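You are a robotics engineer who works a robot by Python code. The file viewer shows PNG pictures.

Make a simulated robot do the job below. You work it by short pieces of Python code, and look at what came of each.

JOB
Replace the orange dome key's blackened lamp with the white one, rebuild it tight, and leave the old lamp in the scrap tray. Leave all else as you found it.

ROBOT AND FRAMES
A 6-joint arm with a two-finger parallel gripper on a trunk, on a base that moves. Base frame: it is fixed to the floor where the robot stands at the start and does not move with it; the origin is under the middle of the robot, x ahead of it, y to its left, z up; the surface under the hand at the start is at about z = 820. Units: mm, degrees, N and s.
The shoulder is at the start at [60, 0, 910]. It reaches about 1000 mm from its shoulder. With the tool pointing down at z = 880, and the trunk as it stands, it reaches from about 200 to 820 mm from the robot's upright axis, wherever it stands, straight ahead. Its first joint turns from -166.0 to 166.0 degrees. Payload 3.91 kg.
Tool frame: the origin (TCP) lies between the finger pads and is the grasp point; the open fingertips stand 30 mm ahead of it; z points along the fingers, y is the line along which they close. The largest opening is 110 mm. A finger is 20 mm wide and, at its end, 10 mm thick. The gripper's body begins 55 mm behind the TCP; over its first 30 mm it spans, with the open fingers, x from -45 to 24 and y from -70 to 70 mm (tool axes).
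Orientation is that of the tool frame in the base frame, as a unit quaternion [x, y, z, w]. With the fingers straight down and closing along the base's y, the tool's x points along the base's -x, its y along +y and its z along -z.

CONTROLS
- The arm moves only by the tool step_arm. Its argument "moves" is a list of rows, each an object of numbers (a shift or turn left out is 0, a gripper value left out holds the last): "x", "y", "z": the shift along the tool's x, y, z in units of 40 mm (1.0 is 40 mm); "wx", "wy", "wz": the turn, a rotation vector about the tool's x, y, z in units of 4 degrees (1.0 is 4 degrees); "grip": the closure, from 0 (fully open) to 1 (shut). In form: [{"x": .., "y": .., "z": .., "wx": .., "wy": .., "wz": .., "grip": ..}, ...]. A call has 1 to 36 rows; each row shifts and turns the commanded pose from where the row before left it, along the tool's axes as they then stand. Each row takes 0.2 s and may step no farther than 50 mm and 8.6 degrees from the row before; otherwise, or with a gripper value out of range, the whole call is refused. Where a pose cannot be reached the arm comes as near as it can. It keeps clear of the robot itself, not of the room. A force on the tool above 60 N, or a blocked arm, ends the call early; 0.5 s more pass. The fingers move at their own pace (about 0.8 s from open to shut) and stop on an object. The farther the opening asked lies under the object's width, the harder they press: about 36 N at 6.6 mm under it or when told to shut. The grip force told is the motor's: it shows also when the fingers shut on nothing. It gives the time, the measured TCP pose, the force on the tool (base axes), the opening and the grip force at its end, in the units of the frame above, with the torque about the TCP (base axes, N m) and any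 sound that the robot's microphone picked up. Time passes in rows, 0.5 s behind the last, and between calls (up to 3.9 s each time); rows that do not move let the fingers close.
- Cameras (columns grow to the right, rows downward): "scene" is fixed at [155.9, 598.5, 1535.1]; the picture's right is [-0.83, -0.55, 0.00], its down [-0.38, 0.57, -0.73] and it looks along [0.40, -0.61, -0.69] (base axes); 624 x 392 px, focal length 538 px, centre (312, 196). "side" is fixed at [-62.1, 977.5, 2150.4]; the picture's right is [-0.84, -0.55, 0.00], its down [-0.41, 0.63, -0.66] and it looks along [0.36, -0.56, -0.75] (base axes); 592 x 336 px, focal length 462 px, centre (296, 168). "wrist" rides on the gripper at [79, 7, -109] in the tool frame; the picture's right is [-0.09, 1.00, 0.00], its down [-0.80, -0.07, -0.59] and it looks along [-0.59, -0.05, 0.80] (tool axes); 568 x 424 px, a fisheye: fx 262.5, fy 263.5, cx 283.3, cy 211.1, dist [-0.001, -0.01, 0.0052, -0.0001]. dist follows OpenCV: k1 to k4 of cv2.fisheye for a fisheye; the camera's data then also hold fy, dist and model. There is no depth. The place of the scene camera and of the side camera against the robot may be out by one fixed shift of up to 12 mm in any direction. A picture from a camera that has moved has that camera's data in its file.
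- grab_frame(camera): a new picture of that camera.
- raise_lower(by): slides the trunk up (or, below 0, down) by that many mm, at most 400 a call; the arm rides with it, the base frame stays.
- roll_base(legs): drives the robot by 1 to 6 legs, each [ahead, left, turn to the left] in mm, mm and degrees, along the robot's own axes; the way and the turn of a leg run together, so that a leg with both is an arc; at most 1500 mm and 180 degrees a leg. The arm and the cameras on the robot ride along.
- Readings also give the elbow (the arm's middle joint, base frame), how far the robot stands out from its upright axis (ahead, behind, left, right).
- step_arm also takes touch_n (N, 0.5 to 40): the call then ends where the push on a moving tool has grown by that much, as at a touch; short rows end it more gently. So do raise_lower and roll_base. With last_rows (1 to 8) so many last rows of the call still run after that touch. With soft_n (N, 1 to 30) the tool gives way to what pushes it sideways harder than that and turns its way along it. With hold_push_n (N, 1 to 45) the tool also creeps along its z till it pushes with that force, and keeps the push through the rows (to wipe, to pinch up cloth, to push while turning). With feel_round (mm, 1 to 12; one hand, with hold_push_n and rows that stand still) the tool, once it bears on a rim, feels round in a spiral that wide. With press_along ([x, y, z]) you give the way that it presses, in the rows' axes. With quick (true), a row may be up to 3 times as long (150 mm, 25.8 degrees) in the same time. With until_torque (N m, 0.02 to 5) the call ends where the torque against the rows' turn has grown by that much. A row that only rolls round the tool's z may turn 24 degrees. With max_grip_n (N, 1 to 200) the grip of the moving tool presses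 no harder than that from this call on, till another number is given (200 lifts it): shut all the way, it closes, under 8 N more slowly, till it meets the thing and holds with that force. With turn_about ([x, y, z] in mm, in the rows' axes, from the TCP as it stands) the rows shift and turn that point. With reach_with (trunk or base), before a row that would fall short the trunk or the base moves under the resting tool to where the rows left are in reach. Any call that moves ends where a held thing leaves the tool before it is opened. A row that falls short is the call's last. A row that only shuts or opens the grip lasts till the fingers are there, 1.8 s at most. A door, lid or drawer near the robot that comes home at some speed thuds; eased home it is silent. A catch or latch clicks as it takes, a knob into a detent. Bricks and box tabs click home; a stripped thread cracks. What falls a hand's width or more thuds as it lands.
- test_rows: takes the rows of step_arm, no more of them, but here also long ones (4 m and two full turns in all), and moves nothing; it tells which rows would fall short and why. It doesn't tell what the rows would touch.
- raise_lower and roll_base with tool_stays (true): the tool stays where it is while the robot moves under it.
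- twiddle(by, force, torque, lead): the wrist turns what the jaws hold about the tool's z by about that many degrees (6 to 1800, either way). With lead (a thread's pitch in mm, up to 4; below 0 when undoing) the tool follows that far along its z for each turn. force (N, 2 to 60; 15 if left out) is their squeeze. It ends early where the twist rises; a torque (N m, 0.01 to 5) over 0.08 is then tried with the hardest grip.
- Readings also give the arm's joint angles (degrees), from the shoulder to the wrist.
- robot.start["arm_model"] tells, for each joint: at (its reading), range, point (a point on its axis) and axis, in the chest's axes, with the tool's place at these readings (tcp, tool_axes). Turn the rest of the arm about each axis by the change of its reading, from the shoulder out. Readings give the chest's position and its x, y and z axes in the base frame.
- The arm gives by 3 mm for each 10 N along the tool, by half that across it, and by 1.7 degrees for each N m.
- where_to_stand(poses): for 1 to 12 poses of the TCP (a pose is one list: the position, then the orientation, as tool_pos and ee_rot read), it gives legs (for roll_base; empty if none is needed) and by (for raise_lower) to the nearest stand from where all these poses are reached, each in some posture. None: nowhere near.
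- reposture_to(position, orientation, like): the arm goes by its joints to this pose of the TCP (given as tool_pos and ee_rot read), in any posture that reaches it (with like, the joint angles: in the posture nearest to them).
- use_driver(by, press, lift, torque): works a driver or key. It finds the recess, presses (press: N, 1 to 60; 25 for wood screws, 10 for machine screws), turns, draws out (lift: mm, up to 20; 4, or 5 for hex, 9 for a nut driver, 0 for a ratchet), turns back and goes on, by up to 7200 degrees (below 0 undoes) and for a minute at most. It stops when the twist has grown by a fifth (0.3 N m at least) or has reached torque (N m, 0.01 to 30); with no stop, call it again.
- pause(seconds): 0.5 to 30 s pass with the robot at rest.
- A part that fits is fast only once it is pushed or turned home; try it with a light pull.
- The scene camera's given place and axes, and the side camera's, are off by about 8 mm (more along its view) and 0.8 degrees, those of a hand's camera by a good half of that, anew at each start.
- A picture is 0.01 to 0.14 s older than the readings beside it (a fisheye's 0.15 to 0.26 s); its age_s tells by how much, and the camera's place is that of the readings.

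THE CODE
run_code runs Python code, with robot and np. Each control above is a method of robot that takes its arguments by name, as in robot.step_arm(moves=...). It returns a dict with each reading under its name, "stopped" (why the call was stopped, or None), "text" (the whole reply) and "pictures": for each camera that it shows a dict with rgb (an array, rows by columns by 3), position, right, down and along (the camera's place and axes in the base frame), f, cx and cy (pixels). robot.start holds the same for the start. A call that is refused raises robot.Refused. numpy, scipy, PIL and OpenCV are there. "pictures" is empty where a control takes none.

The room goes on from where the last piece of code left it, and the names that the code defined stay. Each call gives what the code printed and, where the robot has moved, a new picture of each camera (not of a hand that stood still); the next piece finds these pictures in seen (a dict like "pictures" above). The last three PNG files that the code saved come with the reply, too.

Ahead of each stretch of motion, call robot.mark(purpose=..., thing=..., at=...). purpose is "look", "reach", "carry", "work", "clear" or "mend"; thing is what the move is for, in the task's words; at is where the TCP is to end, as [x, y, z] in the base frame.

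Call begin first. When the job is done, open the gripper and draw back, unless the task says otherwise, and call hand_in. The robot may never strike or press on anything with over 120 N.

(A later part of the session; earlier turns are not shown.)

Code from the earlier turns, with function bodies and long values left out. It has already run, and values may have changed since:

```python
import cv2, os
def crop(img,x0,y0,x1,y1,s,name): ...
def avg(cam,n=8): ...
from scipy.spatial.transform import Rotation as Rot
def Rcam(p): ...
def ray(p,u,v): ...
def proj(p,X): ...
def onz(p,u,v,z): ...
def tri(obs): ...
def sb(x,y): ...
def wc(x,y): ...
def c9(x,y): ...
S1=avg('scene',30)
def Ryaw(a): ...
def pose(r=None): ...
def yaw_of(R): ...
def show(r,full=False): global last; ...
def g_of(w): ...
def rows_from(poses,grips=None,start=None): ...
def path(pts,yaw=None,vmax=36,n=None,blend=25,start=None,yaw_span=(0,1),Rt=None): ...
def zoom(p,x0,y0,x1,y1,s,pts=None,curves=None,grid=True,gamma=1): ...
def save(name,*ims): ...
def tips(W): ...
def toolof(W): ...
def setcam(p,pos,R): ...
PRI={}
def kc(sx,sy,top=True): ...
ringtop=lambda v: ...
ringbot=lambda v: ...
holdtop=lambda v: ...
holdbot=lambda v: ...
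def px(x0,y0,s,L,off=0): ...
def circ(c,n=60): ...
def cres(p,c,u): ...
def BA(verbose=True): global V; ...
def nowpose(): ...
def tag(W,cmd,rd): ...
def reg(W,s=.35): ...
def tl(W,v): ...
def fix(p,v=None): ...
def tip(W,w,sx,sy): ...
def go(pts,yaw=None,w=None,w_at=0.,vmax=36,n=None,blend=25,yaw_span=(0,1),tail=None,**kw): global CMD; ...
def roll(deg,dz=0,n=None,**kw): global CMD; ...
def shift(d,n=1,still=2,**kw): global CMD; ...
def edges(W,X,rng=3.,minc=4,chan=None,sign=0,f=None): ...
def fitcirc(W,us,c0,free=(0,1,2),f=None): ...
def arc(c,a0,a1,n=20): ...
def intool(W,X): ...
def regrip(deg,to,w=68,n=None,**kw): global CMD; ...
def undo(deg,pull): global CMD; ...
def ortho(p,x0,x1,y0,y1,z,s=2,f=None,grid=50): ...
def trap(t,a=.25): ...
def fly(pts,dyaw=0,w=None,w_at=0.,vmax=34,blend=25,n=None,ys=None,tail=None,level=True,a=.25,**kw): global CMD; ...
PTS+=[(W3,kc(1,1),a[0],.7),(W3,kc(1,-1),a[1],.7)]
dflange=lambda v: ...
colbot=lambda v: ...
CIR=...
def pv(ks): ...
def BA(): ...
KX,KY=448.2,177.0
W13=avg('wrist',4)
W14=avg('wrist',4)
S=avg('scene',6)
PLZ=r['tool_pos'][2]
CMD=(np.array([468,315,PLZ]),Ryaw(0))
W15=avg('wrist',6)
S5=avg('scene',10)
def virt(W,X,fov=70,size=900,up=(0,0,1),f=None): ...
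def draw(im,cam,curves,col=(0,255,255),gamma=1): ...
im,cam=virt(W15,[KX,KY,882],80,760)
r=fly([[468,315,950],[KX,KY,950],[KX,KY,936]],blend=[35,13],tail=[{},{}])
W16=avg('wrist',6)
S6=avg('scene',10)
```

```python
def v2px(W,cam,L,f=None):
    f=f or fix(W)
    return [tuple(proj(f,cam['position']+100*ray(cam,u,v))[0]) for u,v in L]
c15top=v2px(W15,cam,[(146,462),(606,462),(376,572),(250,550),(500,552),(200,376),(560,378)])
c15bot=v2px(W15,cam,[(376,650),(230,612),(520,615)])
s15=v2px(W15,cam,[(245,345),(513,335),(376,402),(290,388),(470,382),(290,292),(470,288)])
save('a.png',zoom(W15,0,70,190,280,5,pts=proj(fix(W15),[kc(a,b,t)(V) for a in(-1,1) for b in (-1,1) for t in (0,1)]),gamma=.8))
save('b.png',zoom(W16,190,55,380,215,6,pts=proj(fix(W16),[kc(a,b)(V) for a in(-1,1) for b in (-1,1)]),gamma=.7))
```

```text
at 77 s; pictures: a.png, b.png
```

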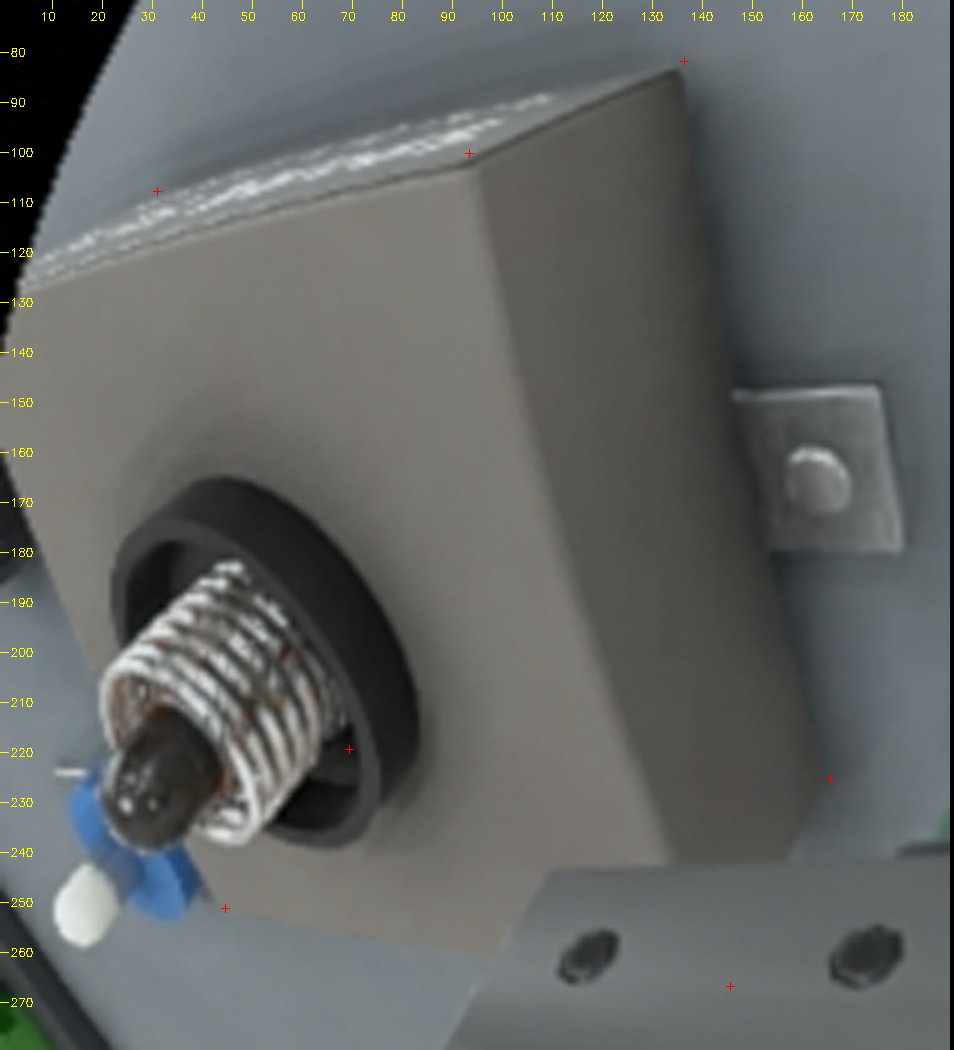

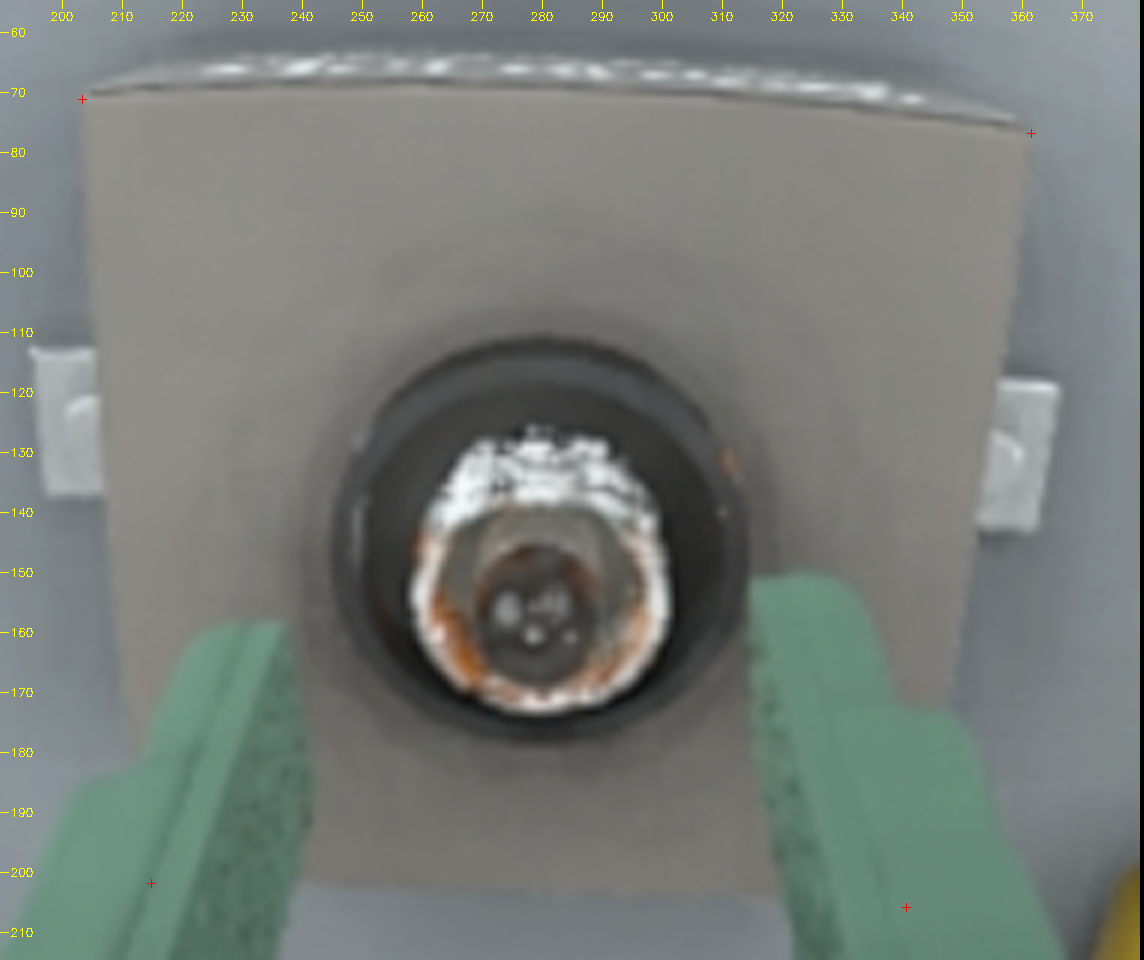

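```python
for W in (W15,W16): reg(W,.7)
a=px(0,70,5,[(472,167),(680,68)])
PTS+=[(W15,kc(-1,1),a[0],.8),(W15,kc(-1,1,0),a[1],.8)]
a=px(190,55,6,[(82,92),(1030,124)])
PTS+=[(W16,kc(-1,-1),a[0],.6),(W16,kc(-1,1),a[1],.6)]
PRI.update(cz=(874,5),spx=(448,3),spy=(177,3),spz=(887,5),spr=(14,3))
coltop=lambda v:(v['kx'],v['ky'],v['cz'],v['cr']); sptop=lambda v:(v['spx'],v['spy'],v['spz'],v['spr'])
CIR+=[(W15,coltop,c15top,.6),(W15,colbot,c15bot,.6),(W15,sptop,s15,.7),
 (W16,coltop,px(230,100,9,[(136,410),(765,420),(450,708),(230,620),(670,625),(450,132)]),.5),(W16,colbot,px(230,100,9,[(450,100),(300,143),(605,145)]),.5),
 (W16,sptop,px(230,100,9,[(254,490),(645,495),(450,668),(310,612),(590,615)]),.6)]
s=BA()
for W in (W15,W16): print(tl(W,V)[0])
```

```text
wx -8.30±0.62, sx -6.46±4.94, wy 2.70±0.40, sy 11.17±4.21, wz -1.41±0.80, sz 5.40±5.63, wa -0.20±0.10, sa -0.03±0.35, wb 0.23±0.16, sb -0.38±0.40, wc 0.24±0.11, sc -0.06±0.25, kx 448.27±0.24, ky 177.17±0.25, kyaw -7.33±0.14, ka 54.04±0.18, kz 864.10±0.79, tz 820.41±0.87, rr 29.04±0.17, rz 901.71±0.86, hx 508.16±0.40, hy 23.44±0.40, hr 19.87±0.13, hz 833.63±0.82, tipz 30.03±0.49, tipx 9.54±0.17, gap 1.51±0.56, dx 447.95±0.59, dy 176.79±0.39, dz 894.75±1.33, dr 24.88±0.26, cr 24.40±0.14, cz 873.55±0.83, spx 447.97±0.40, spy 177.32±0.38, spz 886.30±0.86, spr 14.21±0.18
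rms 0.5667494695026898
[467.17 315.51 855.11]
[448.79 176.15 935.15]
at 77 s; pictures: none, as the robot has not moved
```

```python
CMD=(np.array([448.6,176.3,935.3]),CMD[1])
robot.mark(purpose='reach',thing="the spring",at=[448.1,177.2,907])
r=fly([[448.1,177.2,907]],w=38,n=4,tail=[{},dict(grip=1.0)],max_grip_n=8)
W17=avg('wrist',4); tag(W17,CMD,pose())
robot.mark(purpose='carry',thing="the spring, off the lamp",at=[448.1,177.2,952])
if 23<r['width']<31:
    r=fly([[448.1,177.2,952]],n=8)
W18=avg('wrist',4); tag(W18,CMD,pose()); S=avg('scene',6)
save('a.png',zoom(W17,220,100,340,220,6,gamma=.8),zoom(W18,220,100,340,220,6,gamma=.7)); save('b.png',zoom(S,270,220,350,310,10,gamma=.7))
```

```text
t 79.2 pos [448.  177.  907.6] yaw 0.5 zaxis [ 0.23 -0.11] F [-0.9, 0.0, 0.0] M [0.02, -0.02, 0.0] w 27.7 gf 5.7 stop None ['mean force: [0.11, 0.26, -0.13]', "joints allow a turn about the tool's z of: [140.0, -200.0]"]
t 81.2 pos [446.6 178.8 952.7] yaw 0.5 zaxis [ 0.23 -0.11] F [-0.3, 0.5, -1.2] M [0.0, -0.02, 0.02] w 27.7 gf 6.1 stop None ["joints allow a turn about the tool's z of: [130.0, -200.0]"]
at 81 s; pictures: scene, wrist, side, a.png, b.png
```

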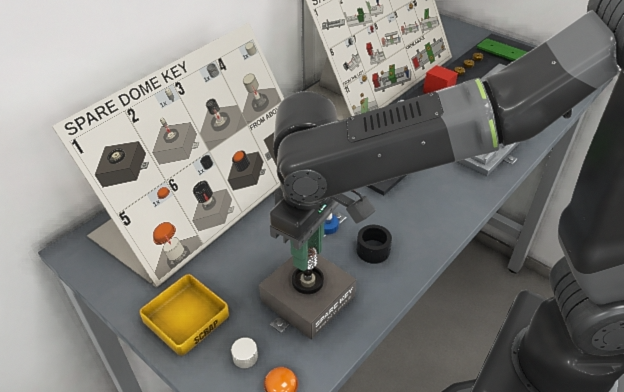

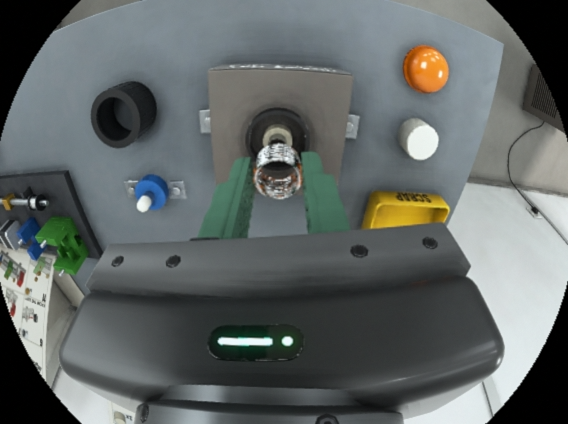

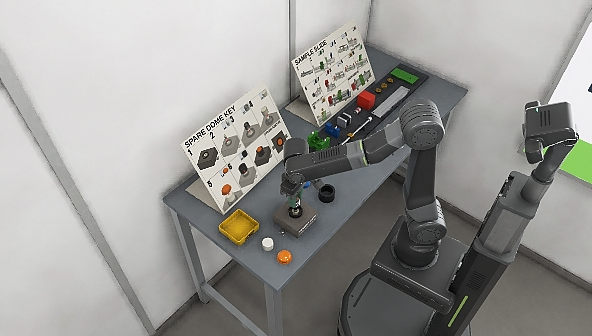

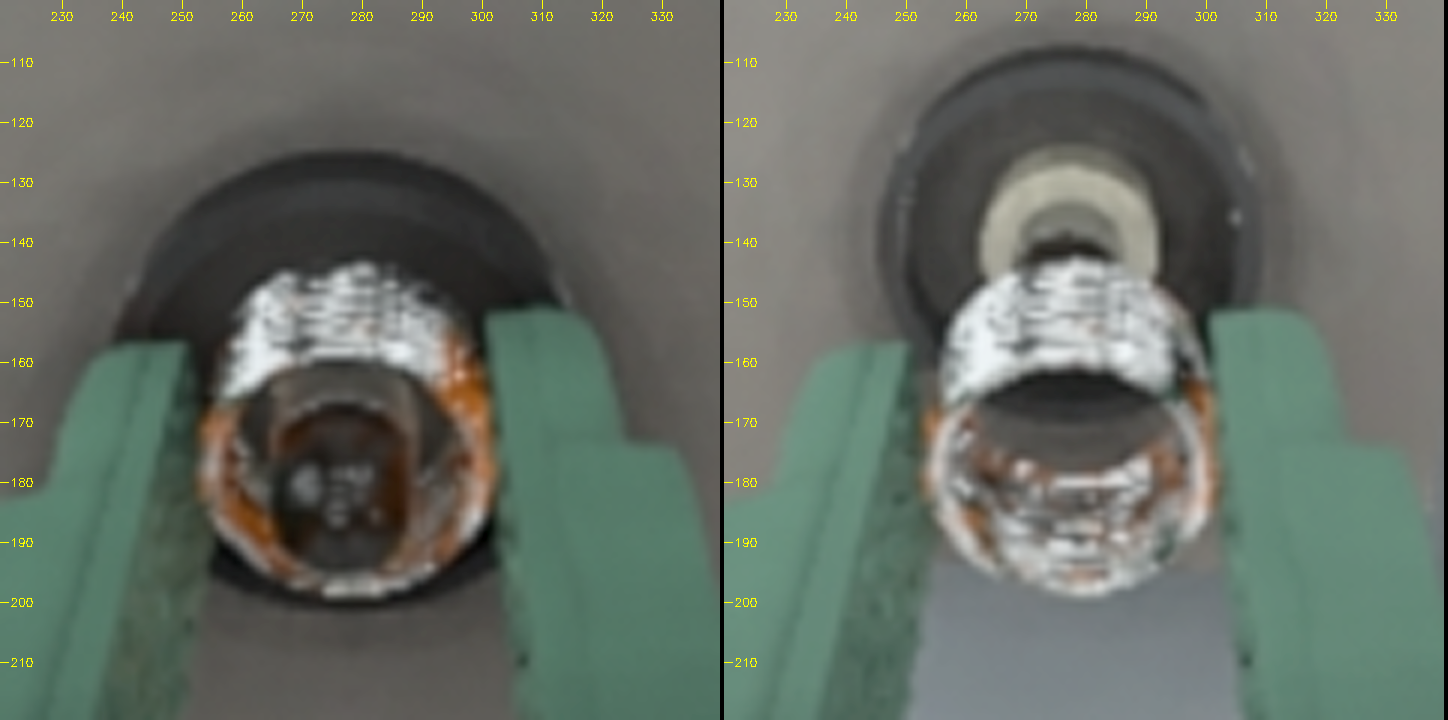

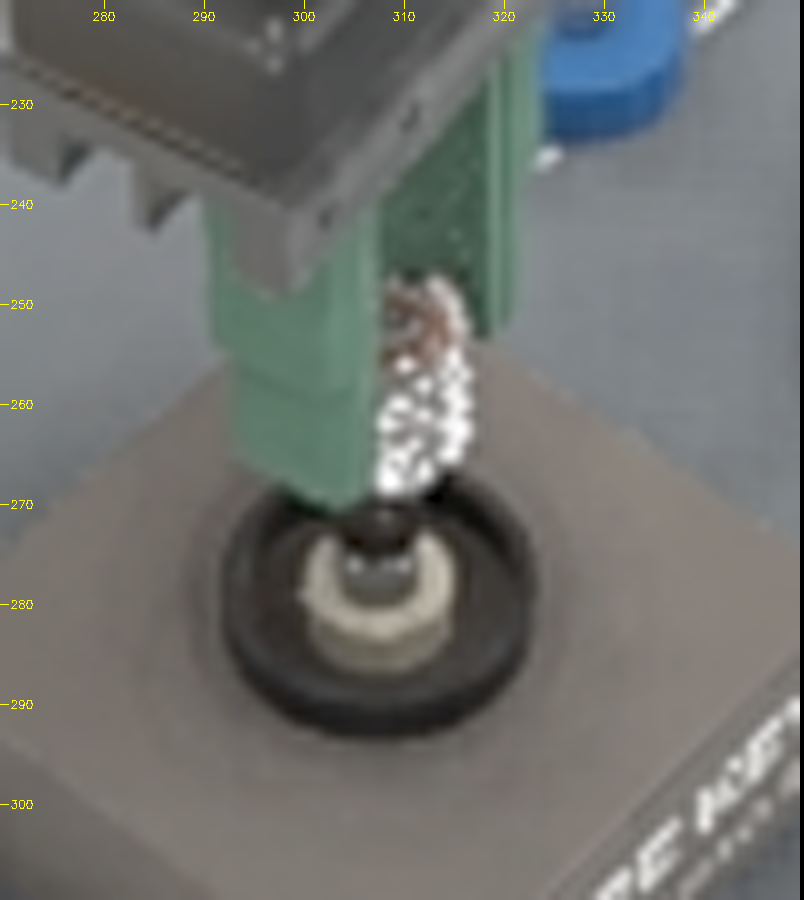

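```python
robot.mark(purpose='carry',thing="the spring, to the table",at=[466,64,863])
r=fly([[452,150,958],[466,64,950],[466,64,871]],blend=[16,32],vmax=24)
r=shift([0,0,-12],n=6,still=0,touch_n=1.5)
W19=avg('wrist',6); S7=avg('scene',10)
print(r['tool_pos'])
save('a.png',zoom(W19,220,100,340,220,6,gamma=.8),zoom(S7,285,255,335,300,12,gamma=.8))
```

```text
t 83.8 pos [466.6  65.1 870. ] yaw 0.5 zaxis [ 0.23 -0.11] F [0.2, 0.0, 0.4] M [0.03, 0.01, 0.01] w 27.7 gf 5.9 stop None ["joints allow a turn about the tool's z of: [150.0, -190.0]"]
t 85.8 pos [464.8  64.8 862.3] yaw 0.5 zaxis [ 0.23 -0.11] F [0.8, 0.4, -1.3] M [-0.02, -0.01, 0.0] w 27.7 gf 5.8 stop stopped in row 6: the force on the tool changed by as much as was asked; the commanded pose now lies on the row's line, as far along as the tool got ["joints allow a turn about the tool's z of: [150.0, -190.0]", "stopped in row 6: the force on the tool changed by as much as was asked; the commanded pose now lies on the row's line, as far along as the tool got"]
[464.8, 64.8, 862.3]
at 86 s; pictures: scene, wrist, side, a.png
```

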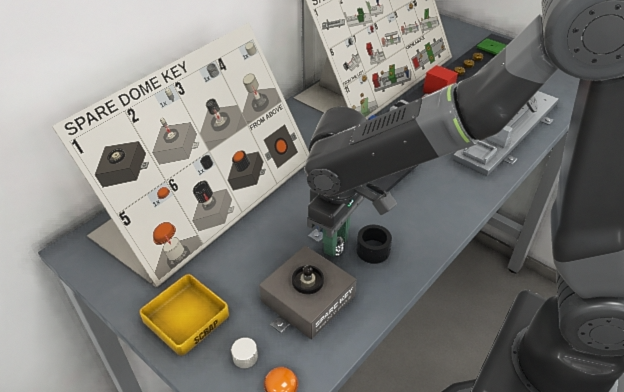

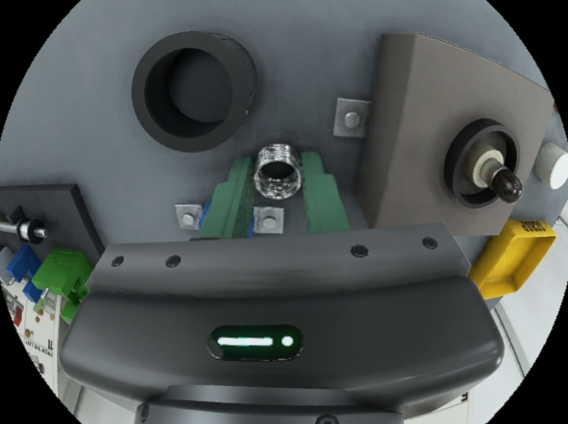

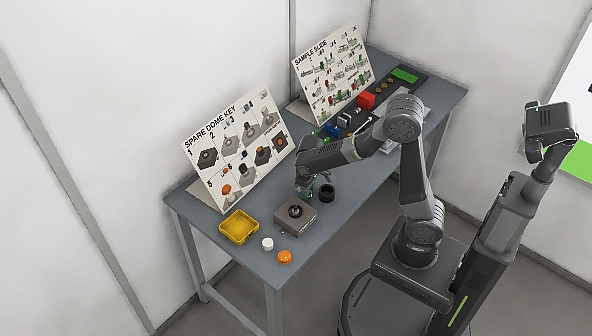

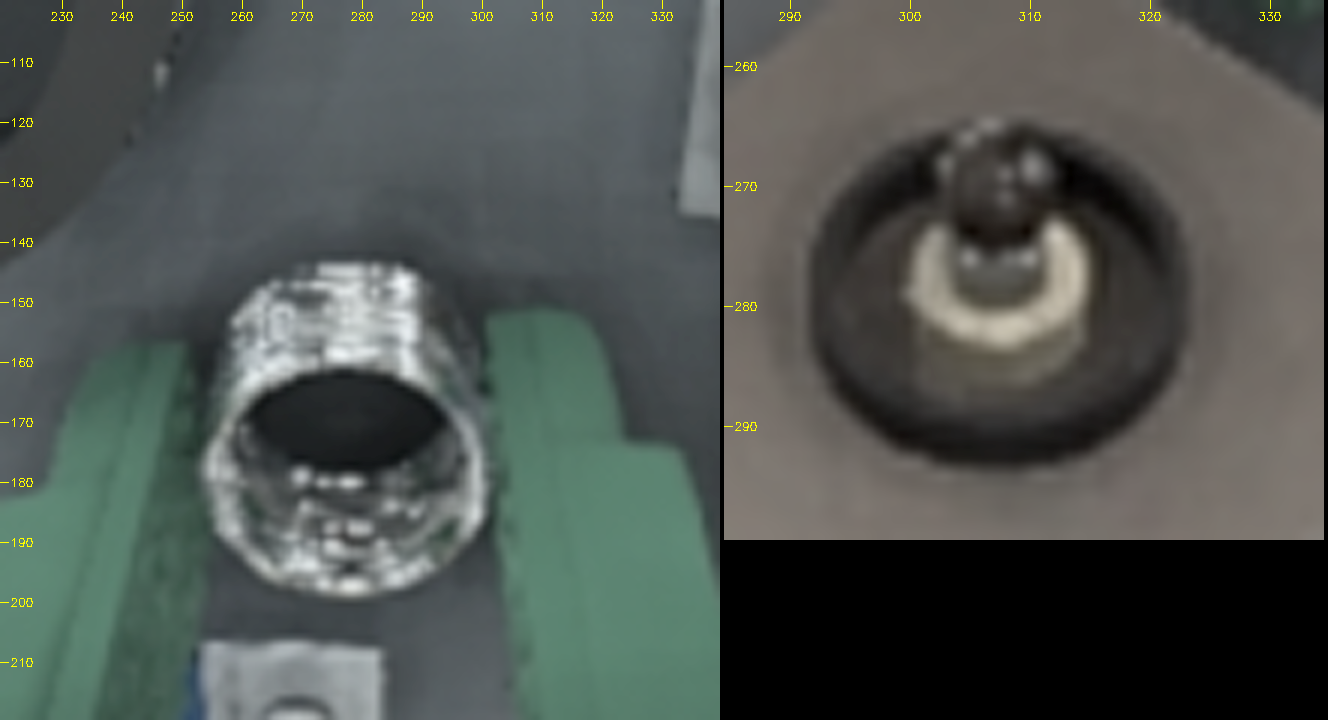

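```python
SPZ=862.5; CMD=(np.array([466,64,SPZ]),Ryaw(0))
tag(W19,None,pose())
im19,cam19=virt(W19,[KX,KY,880],64,760)
save('a.png',draw(im19,cam19,[],gamma=.7),draw(im19,cam19,[circ(colbot(V)),circ(coltop(V)),np.array([[KX,KY,z] for z in range(860,911,5)])],gamma=.7))
robot.mark(purpose='clear',thing="the spring",at=[466,64,890])
r=robot.step_arm(moves=[dict(grip=g_of(36))]); show(r)
robot.mark(purpose='reach',thing="the blackened lamp",at=[KX,KY,934])
r=fly([[466,64,948],[KX,KY,948],[KX,KY,934]],blend=[30,13],w=26,w_at=.55,tail=[{},{}])
W20=avg('wrist',8); tag(W20,None,pose())
save('b.png',zoom(W20,230,100,330,200,9,gamma=.7))
```

```text
t 86.5 pos [464.7  64.5 861.8] yaw 0.5 zaxis [ 0.23 -0.11] F [0.7, -0.2, -0.2] M [0.01, -0.03, 0.03] w 35.7 gf 0.0 stop None ['mean force: [0.08, 0.03, -0.11]', "joints allow a turn about the tool's z of: [150.0, -190.0]"]
t 88.7 pos [449.8 178.4 933.5] yaw 0.3 zaxis [0.34 0.  ] F [-0.6, 1.1, -0.7] M [-0.03, -0.01, -0.01] w 26.6 gf 0.1 stop None ['mean force: [0.66, 0.13, -0.23]', "joints allow a turn about the tool's z of: [140.0, -200.0]"]
at 89 s; pictures: scene, wrist, side, a.png, b.png
```

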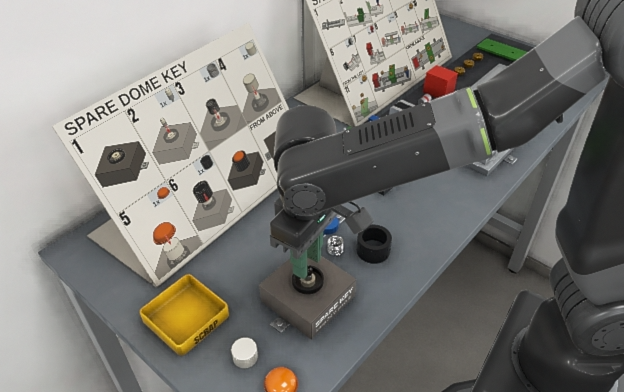

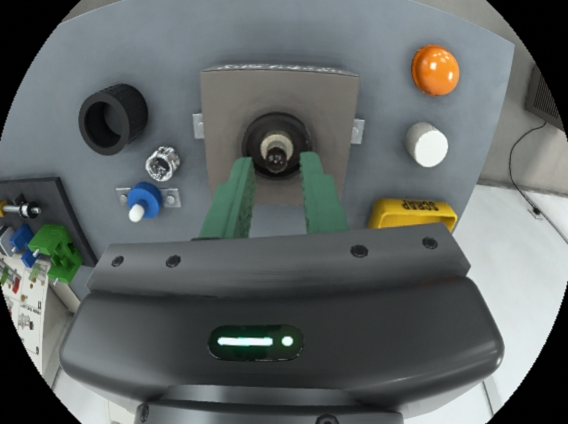

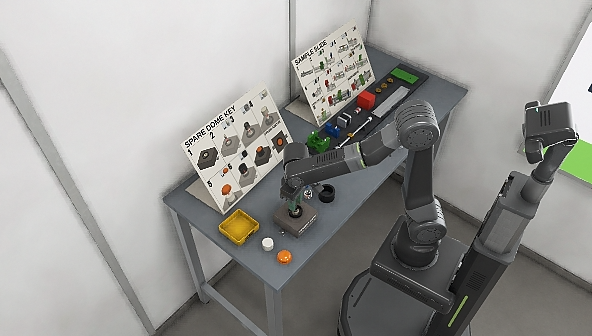

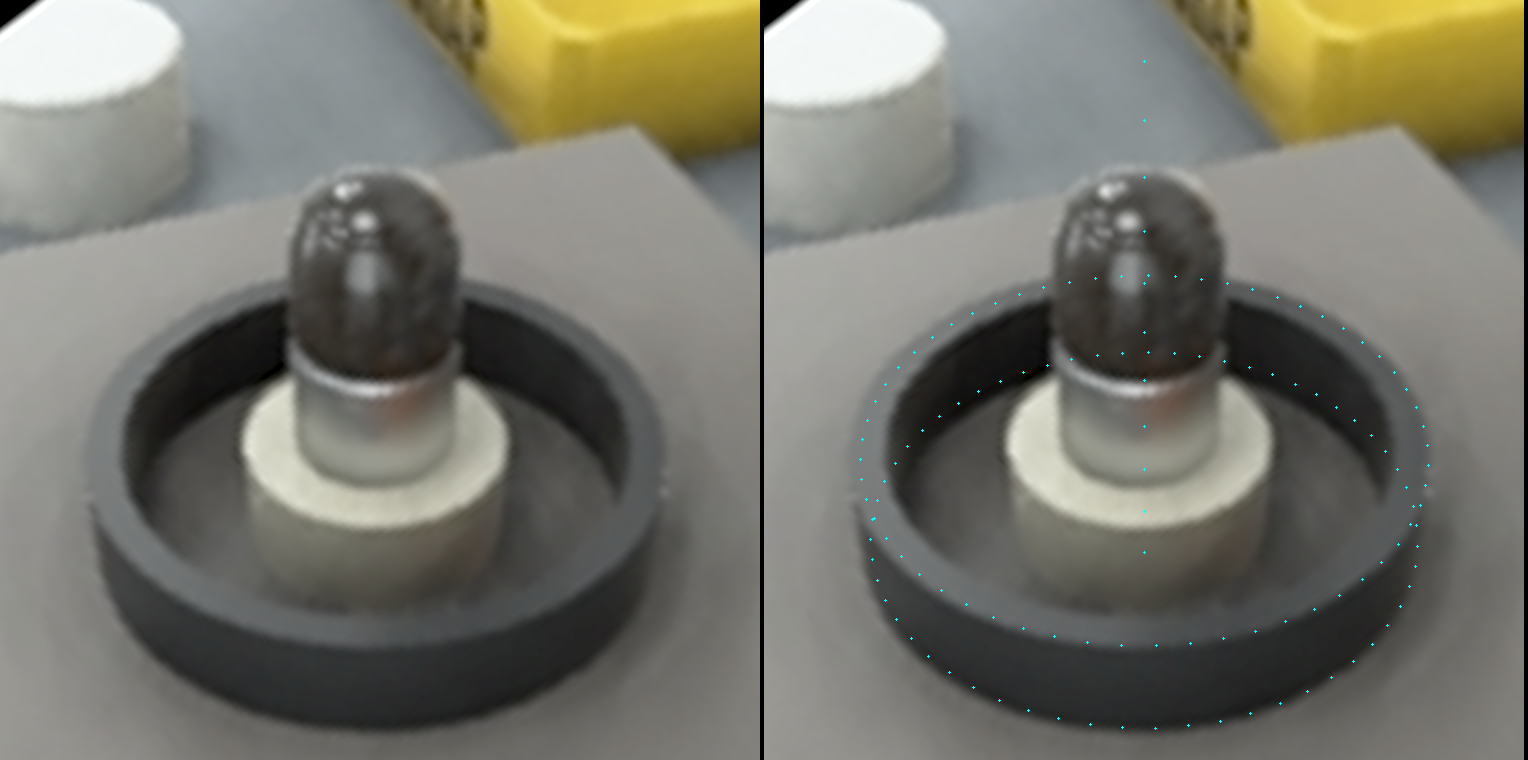

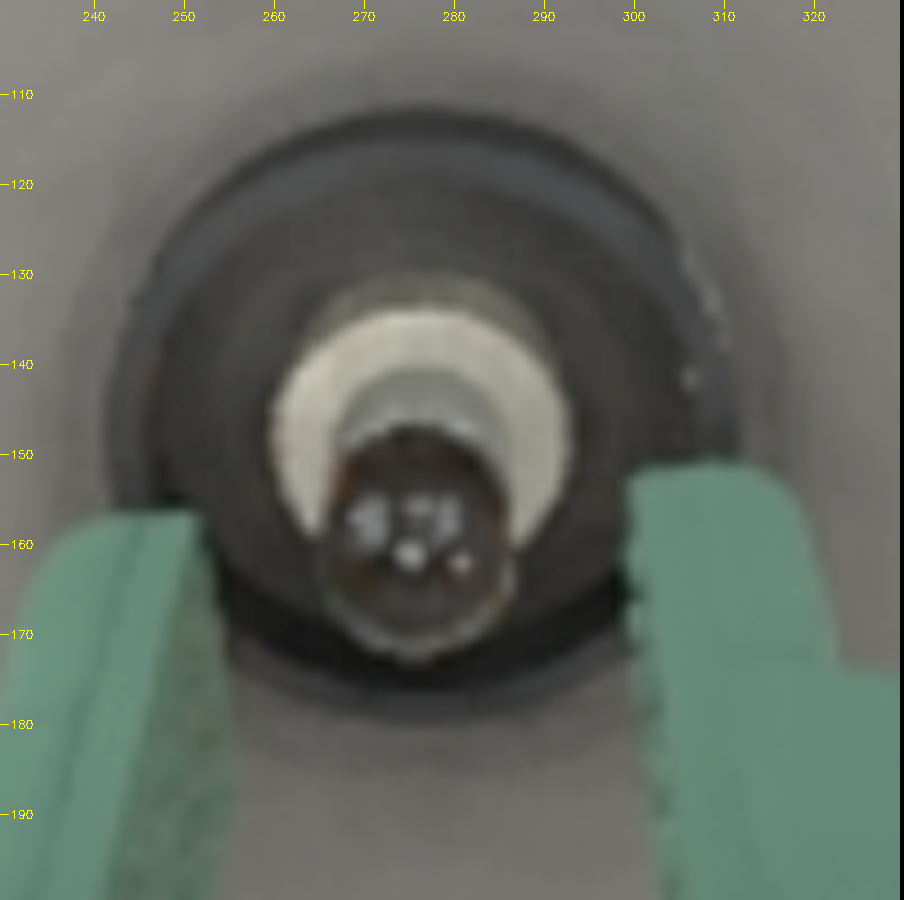

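```python
f19=fix(W19)
c19top=v2px(W19,cam19,[(85,455),(666,455),(376,645),(200,608),(550,608),(180,322),(570,322)],f19)
c19bot=v2px(W19,cam19,[(376,729),(200,688),(555,686)],f19)
so19=v2px(W19,cam19,[(242,440),(511,440),(376,526),(285,504),(468,504),(275,388),(480,388)],f19)
for W in (W19,W20): reg(W,.7)
PRI.update(soz=(873.7,3),sor=(11.3,2))
socktop=lambda v:(v['kx'],v['ky'],v['soz'],v['sor'])
CIR+=[(W19,coltop,c19top,.5),(W19,colbot,c19bot,.5),(W19,socktop,so19,.5),
 (W20,coltop,px(230,100,9,[(103,420),(738,425),(420,724),(420,138)]),.5),(W20,colbot,px(230,100,9,[(420,108),(270,150),(575,150)]),.5),
 (W20,socktop,px(230,100,9,[(271,435),(571,440),(420,307),(315,345),(528,348),(305,520),(535,525)]),.4)]
s=BA()
for W in (W19,W20): print(tl(W,V)[0])
f=fix(W20)
save('a.png',zoom(W20,230,100,330,200,9,curves=[proj(f,circ(c)) for c in (coltop(V),socktop(V),(V['kx'],V['ky'],V['soz'],7),(V['kx'],V['ky'],893,6.8))],gamma=.7))
```

```text
wx -8.39±0.55, sx -6.38±4.92, wy 2.86±0.37, sy 11.31±4.19, wz -1.45±0.76, sz 5.52±5.62, wa -0.17±0.09, sa -0.03±0.35, wb 0.26±0.14, sb -0.38±0.40, wc 0.28±0.11, sc -0.09±0.25, kx 448.30±0.23, ky 177.14±0.24, kyaw -7.36±0.14, ka 54.05±0.16, kz 864.18±0.74, tz 820.42±0.84, rr 29.04±0.16, rz 901.74±0.84, hx 508.10±0.38, hy 23.38±0.38, hr 19.87±0.13, hz 833.65±0.79, tipz 30.03±0.48, tipx 9.54±0.16, gap 1.52±0.53, dx 447.93±0.59, dy 176.80±0.39, dz 894.81±1.32, dr 24.88±0.26, cr 24.50±0.11, cz 873.69±0.75, spx 448.01±0.39, spy 177.30±0.37, spz 886.40±0.81, spr 14.22±0.17, soz 873.55±0.77, sor 11.43±0.10
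rms 0.5618610025250315
[465.47  64.99 861.83]
[448.65 178.32 933.15]
at 89 s; pictures: a.png
```

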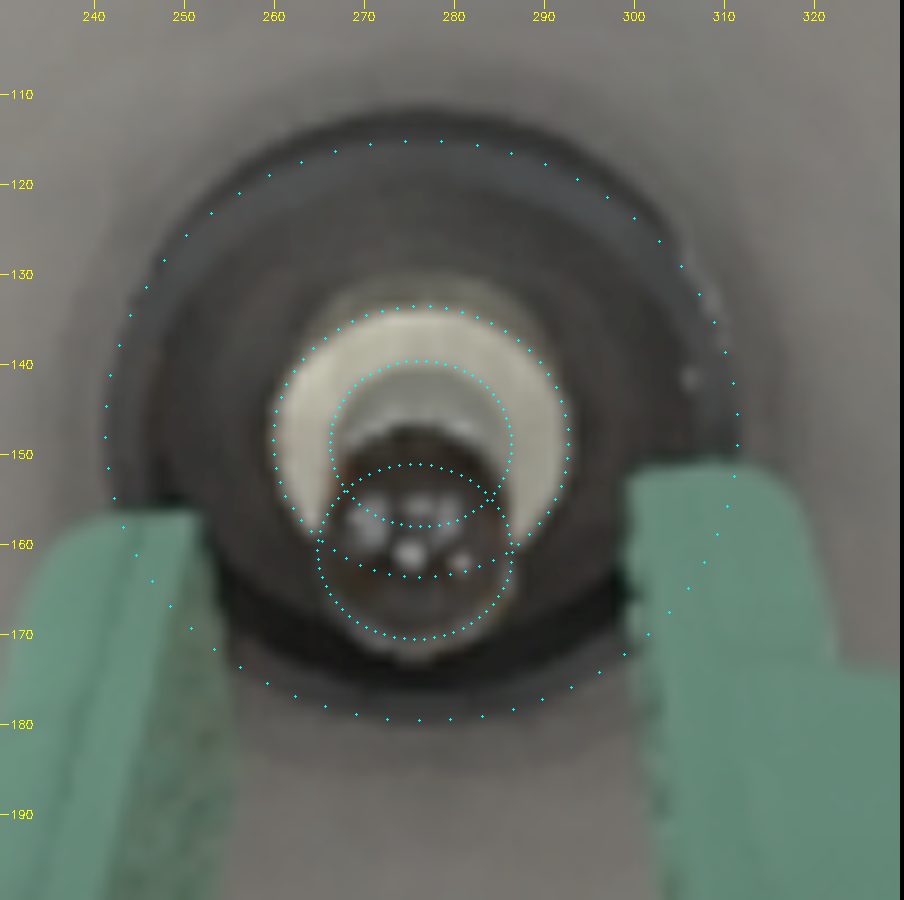

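```python
KX,KY=448.3,177.15
CMD=(np.array([448.6,178.1,933.3]),Rot.from_rotvec([0,-.2,0],degrees=True).as_matrix()@Ryaw(.3)); print(CMD[1][:2,2]*57.3)
robot.mark(purpose='reach',thing="the blackened lamp",at=[KX,KY,906.3])
r=fly([[KX,KY,906.3]],dyaw=-.3,n=4,tail=[{},dict(grip=1.0)],max_grip_n=20)
W21=avg('wrist',8); tag(W21,None,pose())
robot.mark(purpose='work',thing="pull the blackened lamp out of its socket",at=[KX,KY,925])
if 10<r['width']<16:
    r=shift([0,0,2.5],n=2,still=1)
    r=shift([0,0,3],n=2,still=1)
W22=avg('wrist',4); tag(W22,None,pose())
save('a.png',zoom(W21,230,110,330,210,7,gamma=.7),zoom(W22,230,110,330,210,7,gamma=.7))
```

```text
[0.2 0. ]
t 91.4 pos [448.3 177.2 905.9] yaw -0.3 zaxis [-0.   -0.11] F [1.0, -0.2, -0.2] M [0.02, -0.03, -0.01] w 13.3 gf 21.2 stop None ['mean force: [0.3, 0.14, 0.04]', "joints allow a turn about the tool's z of: [140.0, -200.0]"]
t 92.1 pos [447.1 178.2 906.7] yaw -0.3 zaxis [0. 0.] F [0.7, -0.9, 0.2] M [0.01, -0.04, 0.0] w 13.3 gf 21.0 stop None ["joints allow a turn about the tool's z of: [140.0, -200.0]", 'heard: pop']
t 92.8 pos [447.9 177.4 911. ] yaw -0.3 zaxis [0.23 0.11] F [2.4, 0.9, -0.6] M [0.04, -0.11, 0.02] w 13.3 gf 21.0 stop None ["joints allow a turn about the tool's z of: [140.0, -200.0]"]
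at 93 s; pictures: scene, wrist, side, a.png
```

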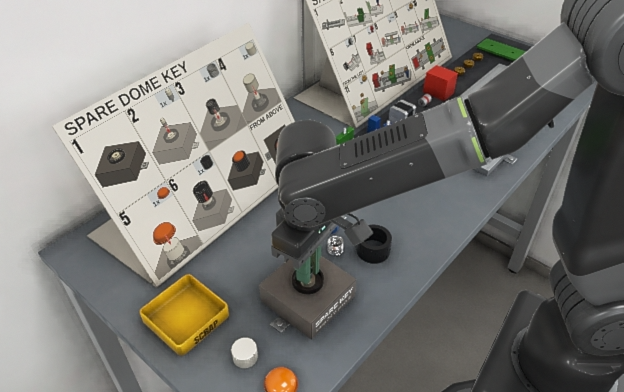

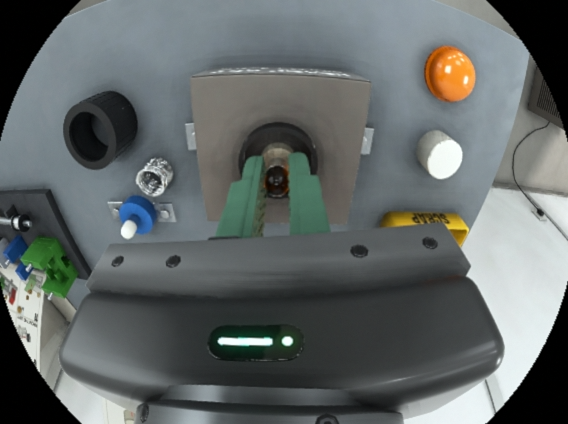

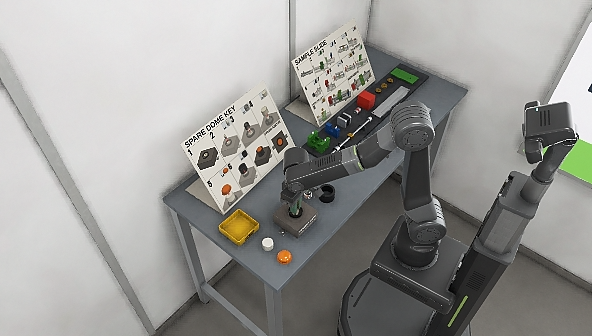

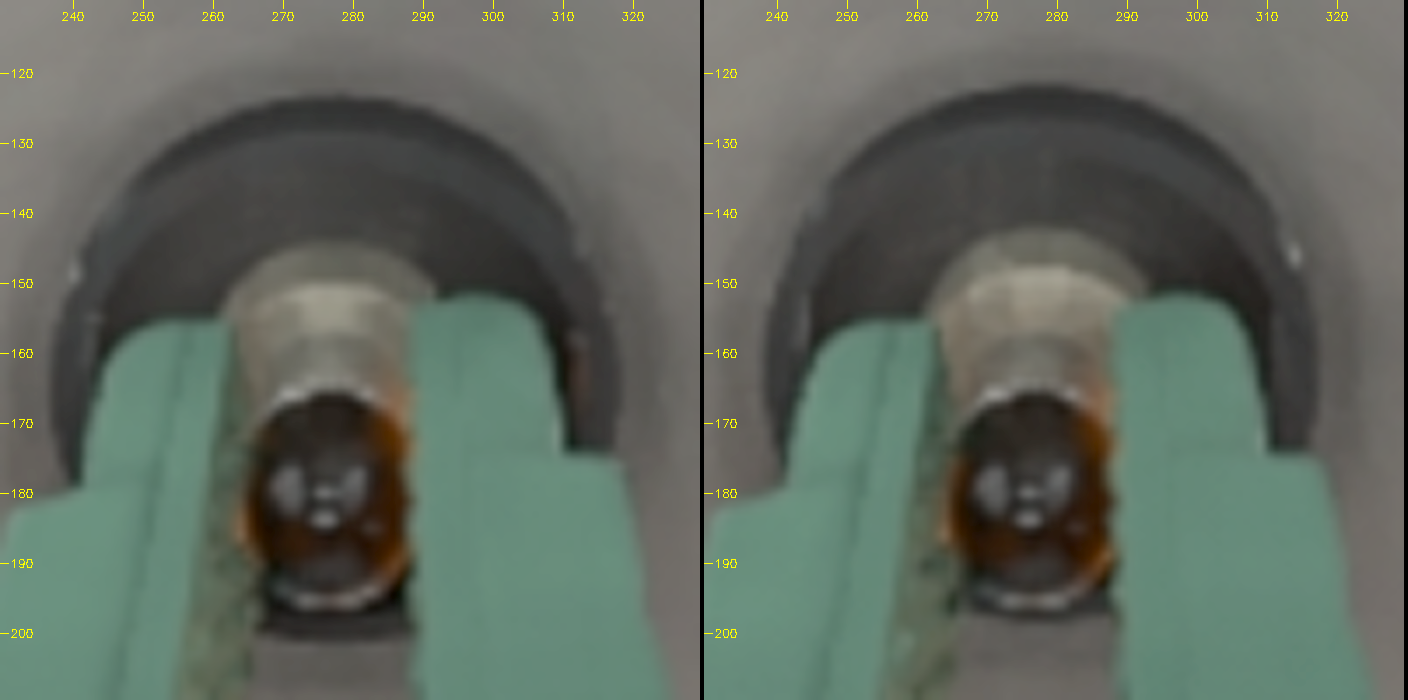

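```python
robot.mark(purpose='carry',thing="the blackened lamp, to the scrap tray",at=[587,316,868])
r=fly([[KX,KY,945]],n=5)
W23=avg('wrist',6); tag(W23,None,pose()); S8=avg('scene',10)
save('a.png',zoom(W23,230,100,330,210,7,gamma=.7),zoom(S8,285,245,335,300,13,gamma=.8))
save('b.png',ortho(S1,500,680,230,400,848,s=4,grid=20))
```

```text
t 94.3 pos [445.7 176.4 945.4] yaw -0.3 zaxis [-0.11  0.  ] F [-0.3, -1.0, -0.2] M [-0.02, 0.01, -0.03] w 13.3 gf 21.4 stop None ["joints allow a turn about the tool's z of: [130.0, -200.0]"]
at 94 s; pictures: scene, wrist, side, a.png, b.png
```

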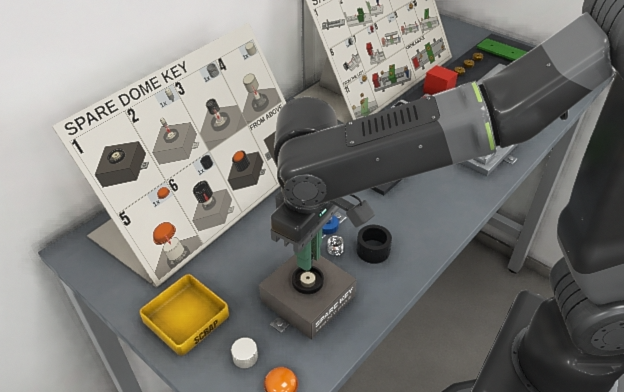

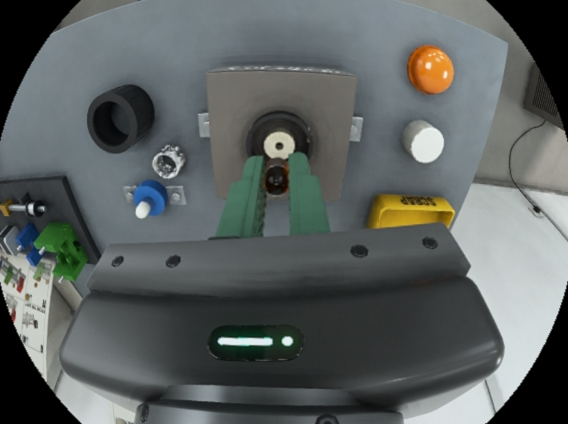

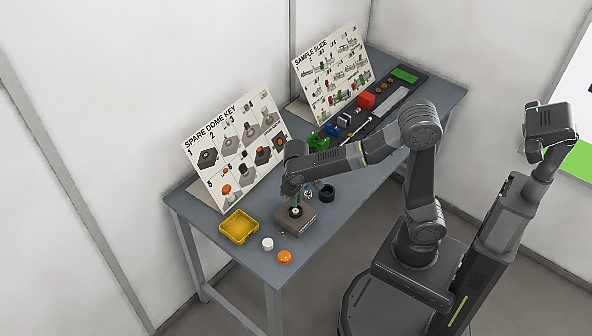

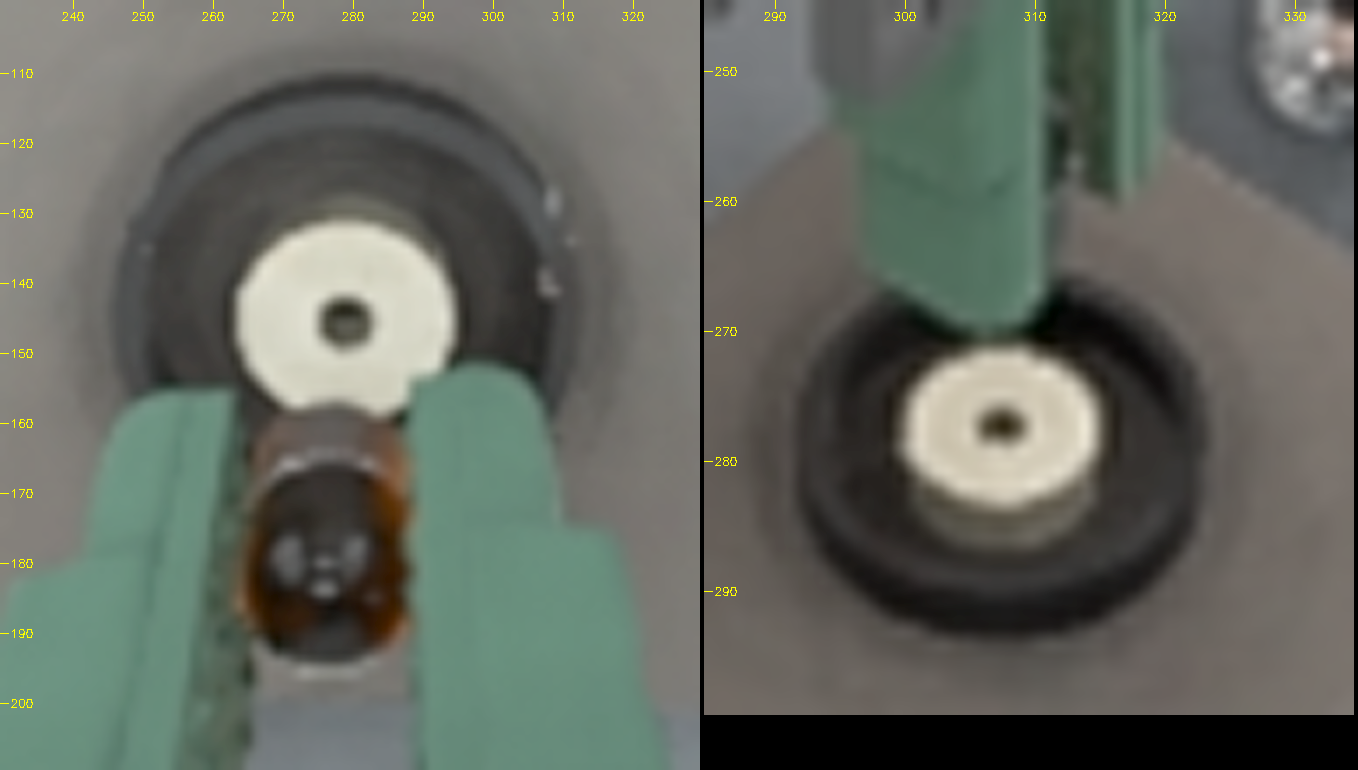

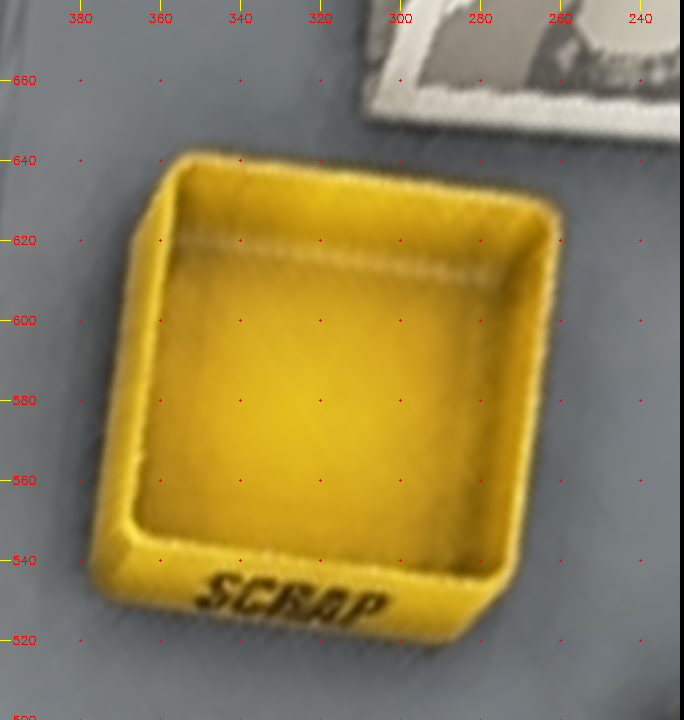

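```python
r=fly([[470,200,950],[582,316,940],[582,316,873]],blend=[15,35],vmax=28)
r=shift([0,0,-14],n=5,still=0,touch_n=2)
TRZ=r['tool_pos'][2]; CMD=(np.array([582,316,TRZ]),Ryaw(0))
W24=avg('wrist',6); tag(W24,None,pose()); S=avg('scene',6)
save('a.png',zoom(W24,190,80,370,240,5,gamma=.8),zoom(S,130,250,240,360,6,gamma=.8))
```

```text
t 97.6 pos [580.6 316.2 873.3] yaw -0.3 zaxis [-0.23  0.  ] F [0.2, -0.7, 0.4] M [-0.03, 0.0, -0.02] w 13.3 gf 21.0 stop None ["joints allow a turn about the tool's z of: [130.0, -210.0]"]
t 99.2 pos [583.5 315.7 864.3] yaw -0.3 zaxis [-0.23  0.  ] F [0.8, -0.7, 0.5] M [0.02, -0.02, 0.02] w 13.3 gf 20.6 stop stopped in row 5: the force on the tool changed by as much as was asked; the commanded pose now lies on the row's line, as far along as the tool got ["joints allow a turn about the tool's z of: [130.0, -210.0]", "stopped in row 5: the force on the tool changed by as much as was asked; the commanded pose now lies on the row's line, as far along as the tool got"]
at 99 s; pictures: scene, wrist, side, a.png
```

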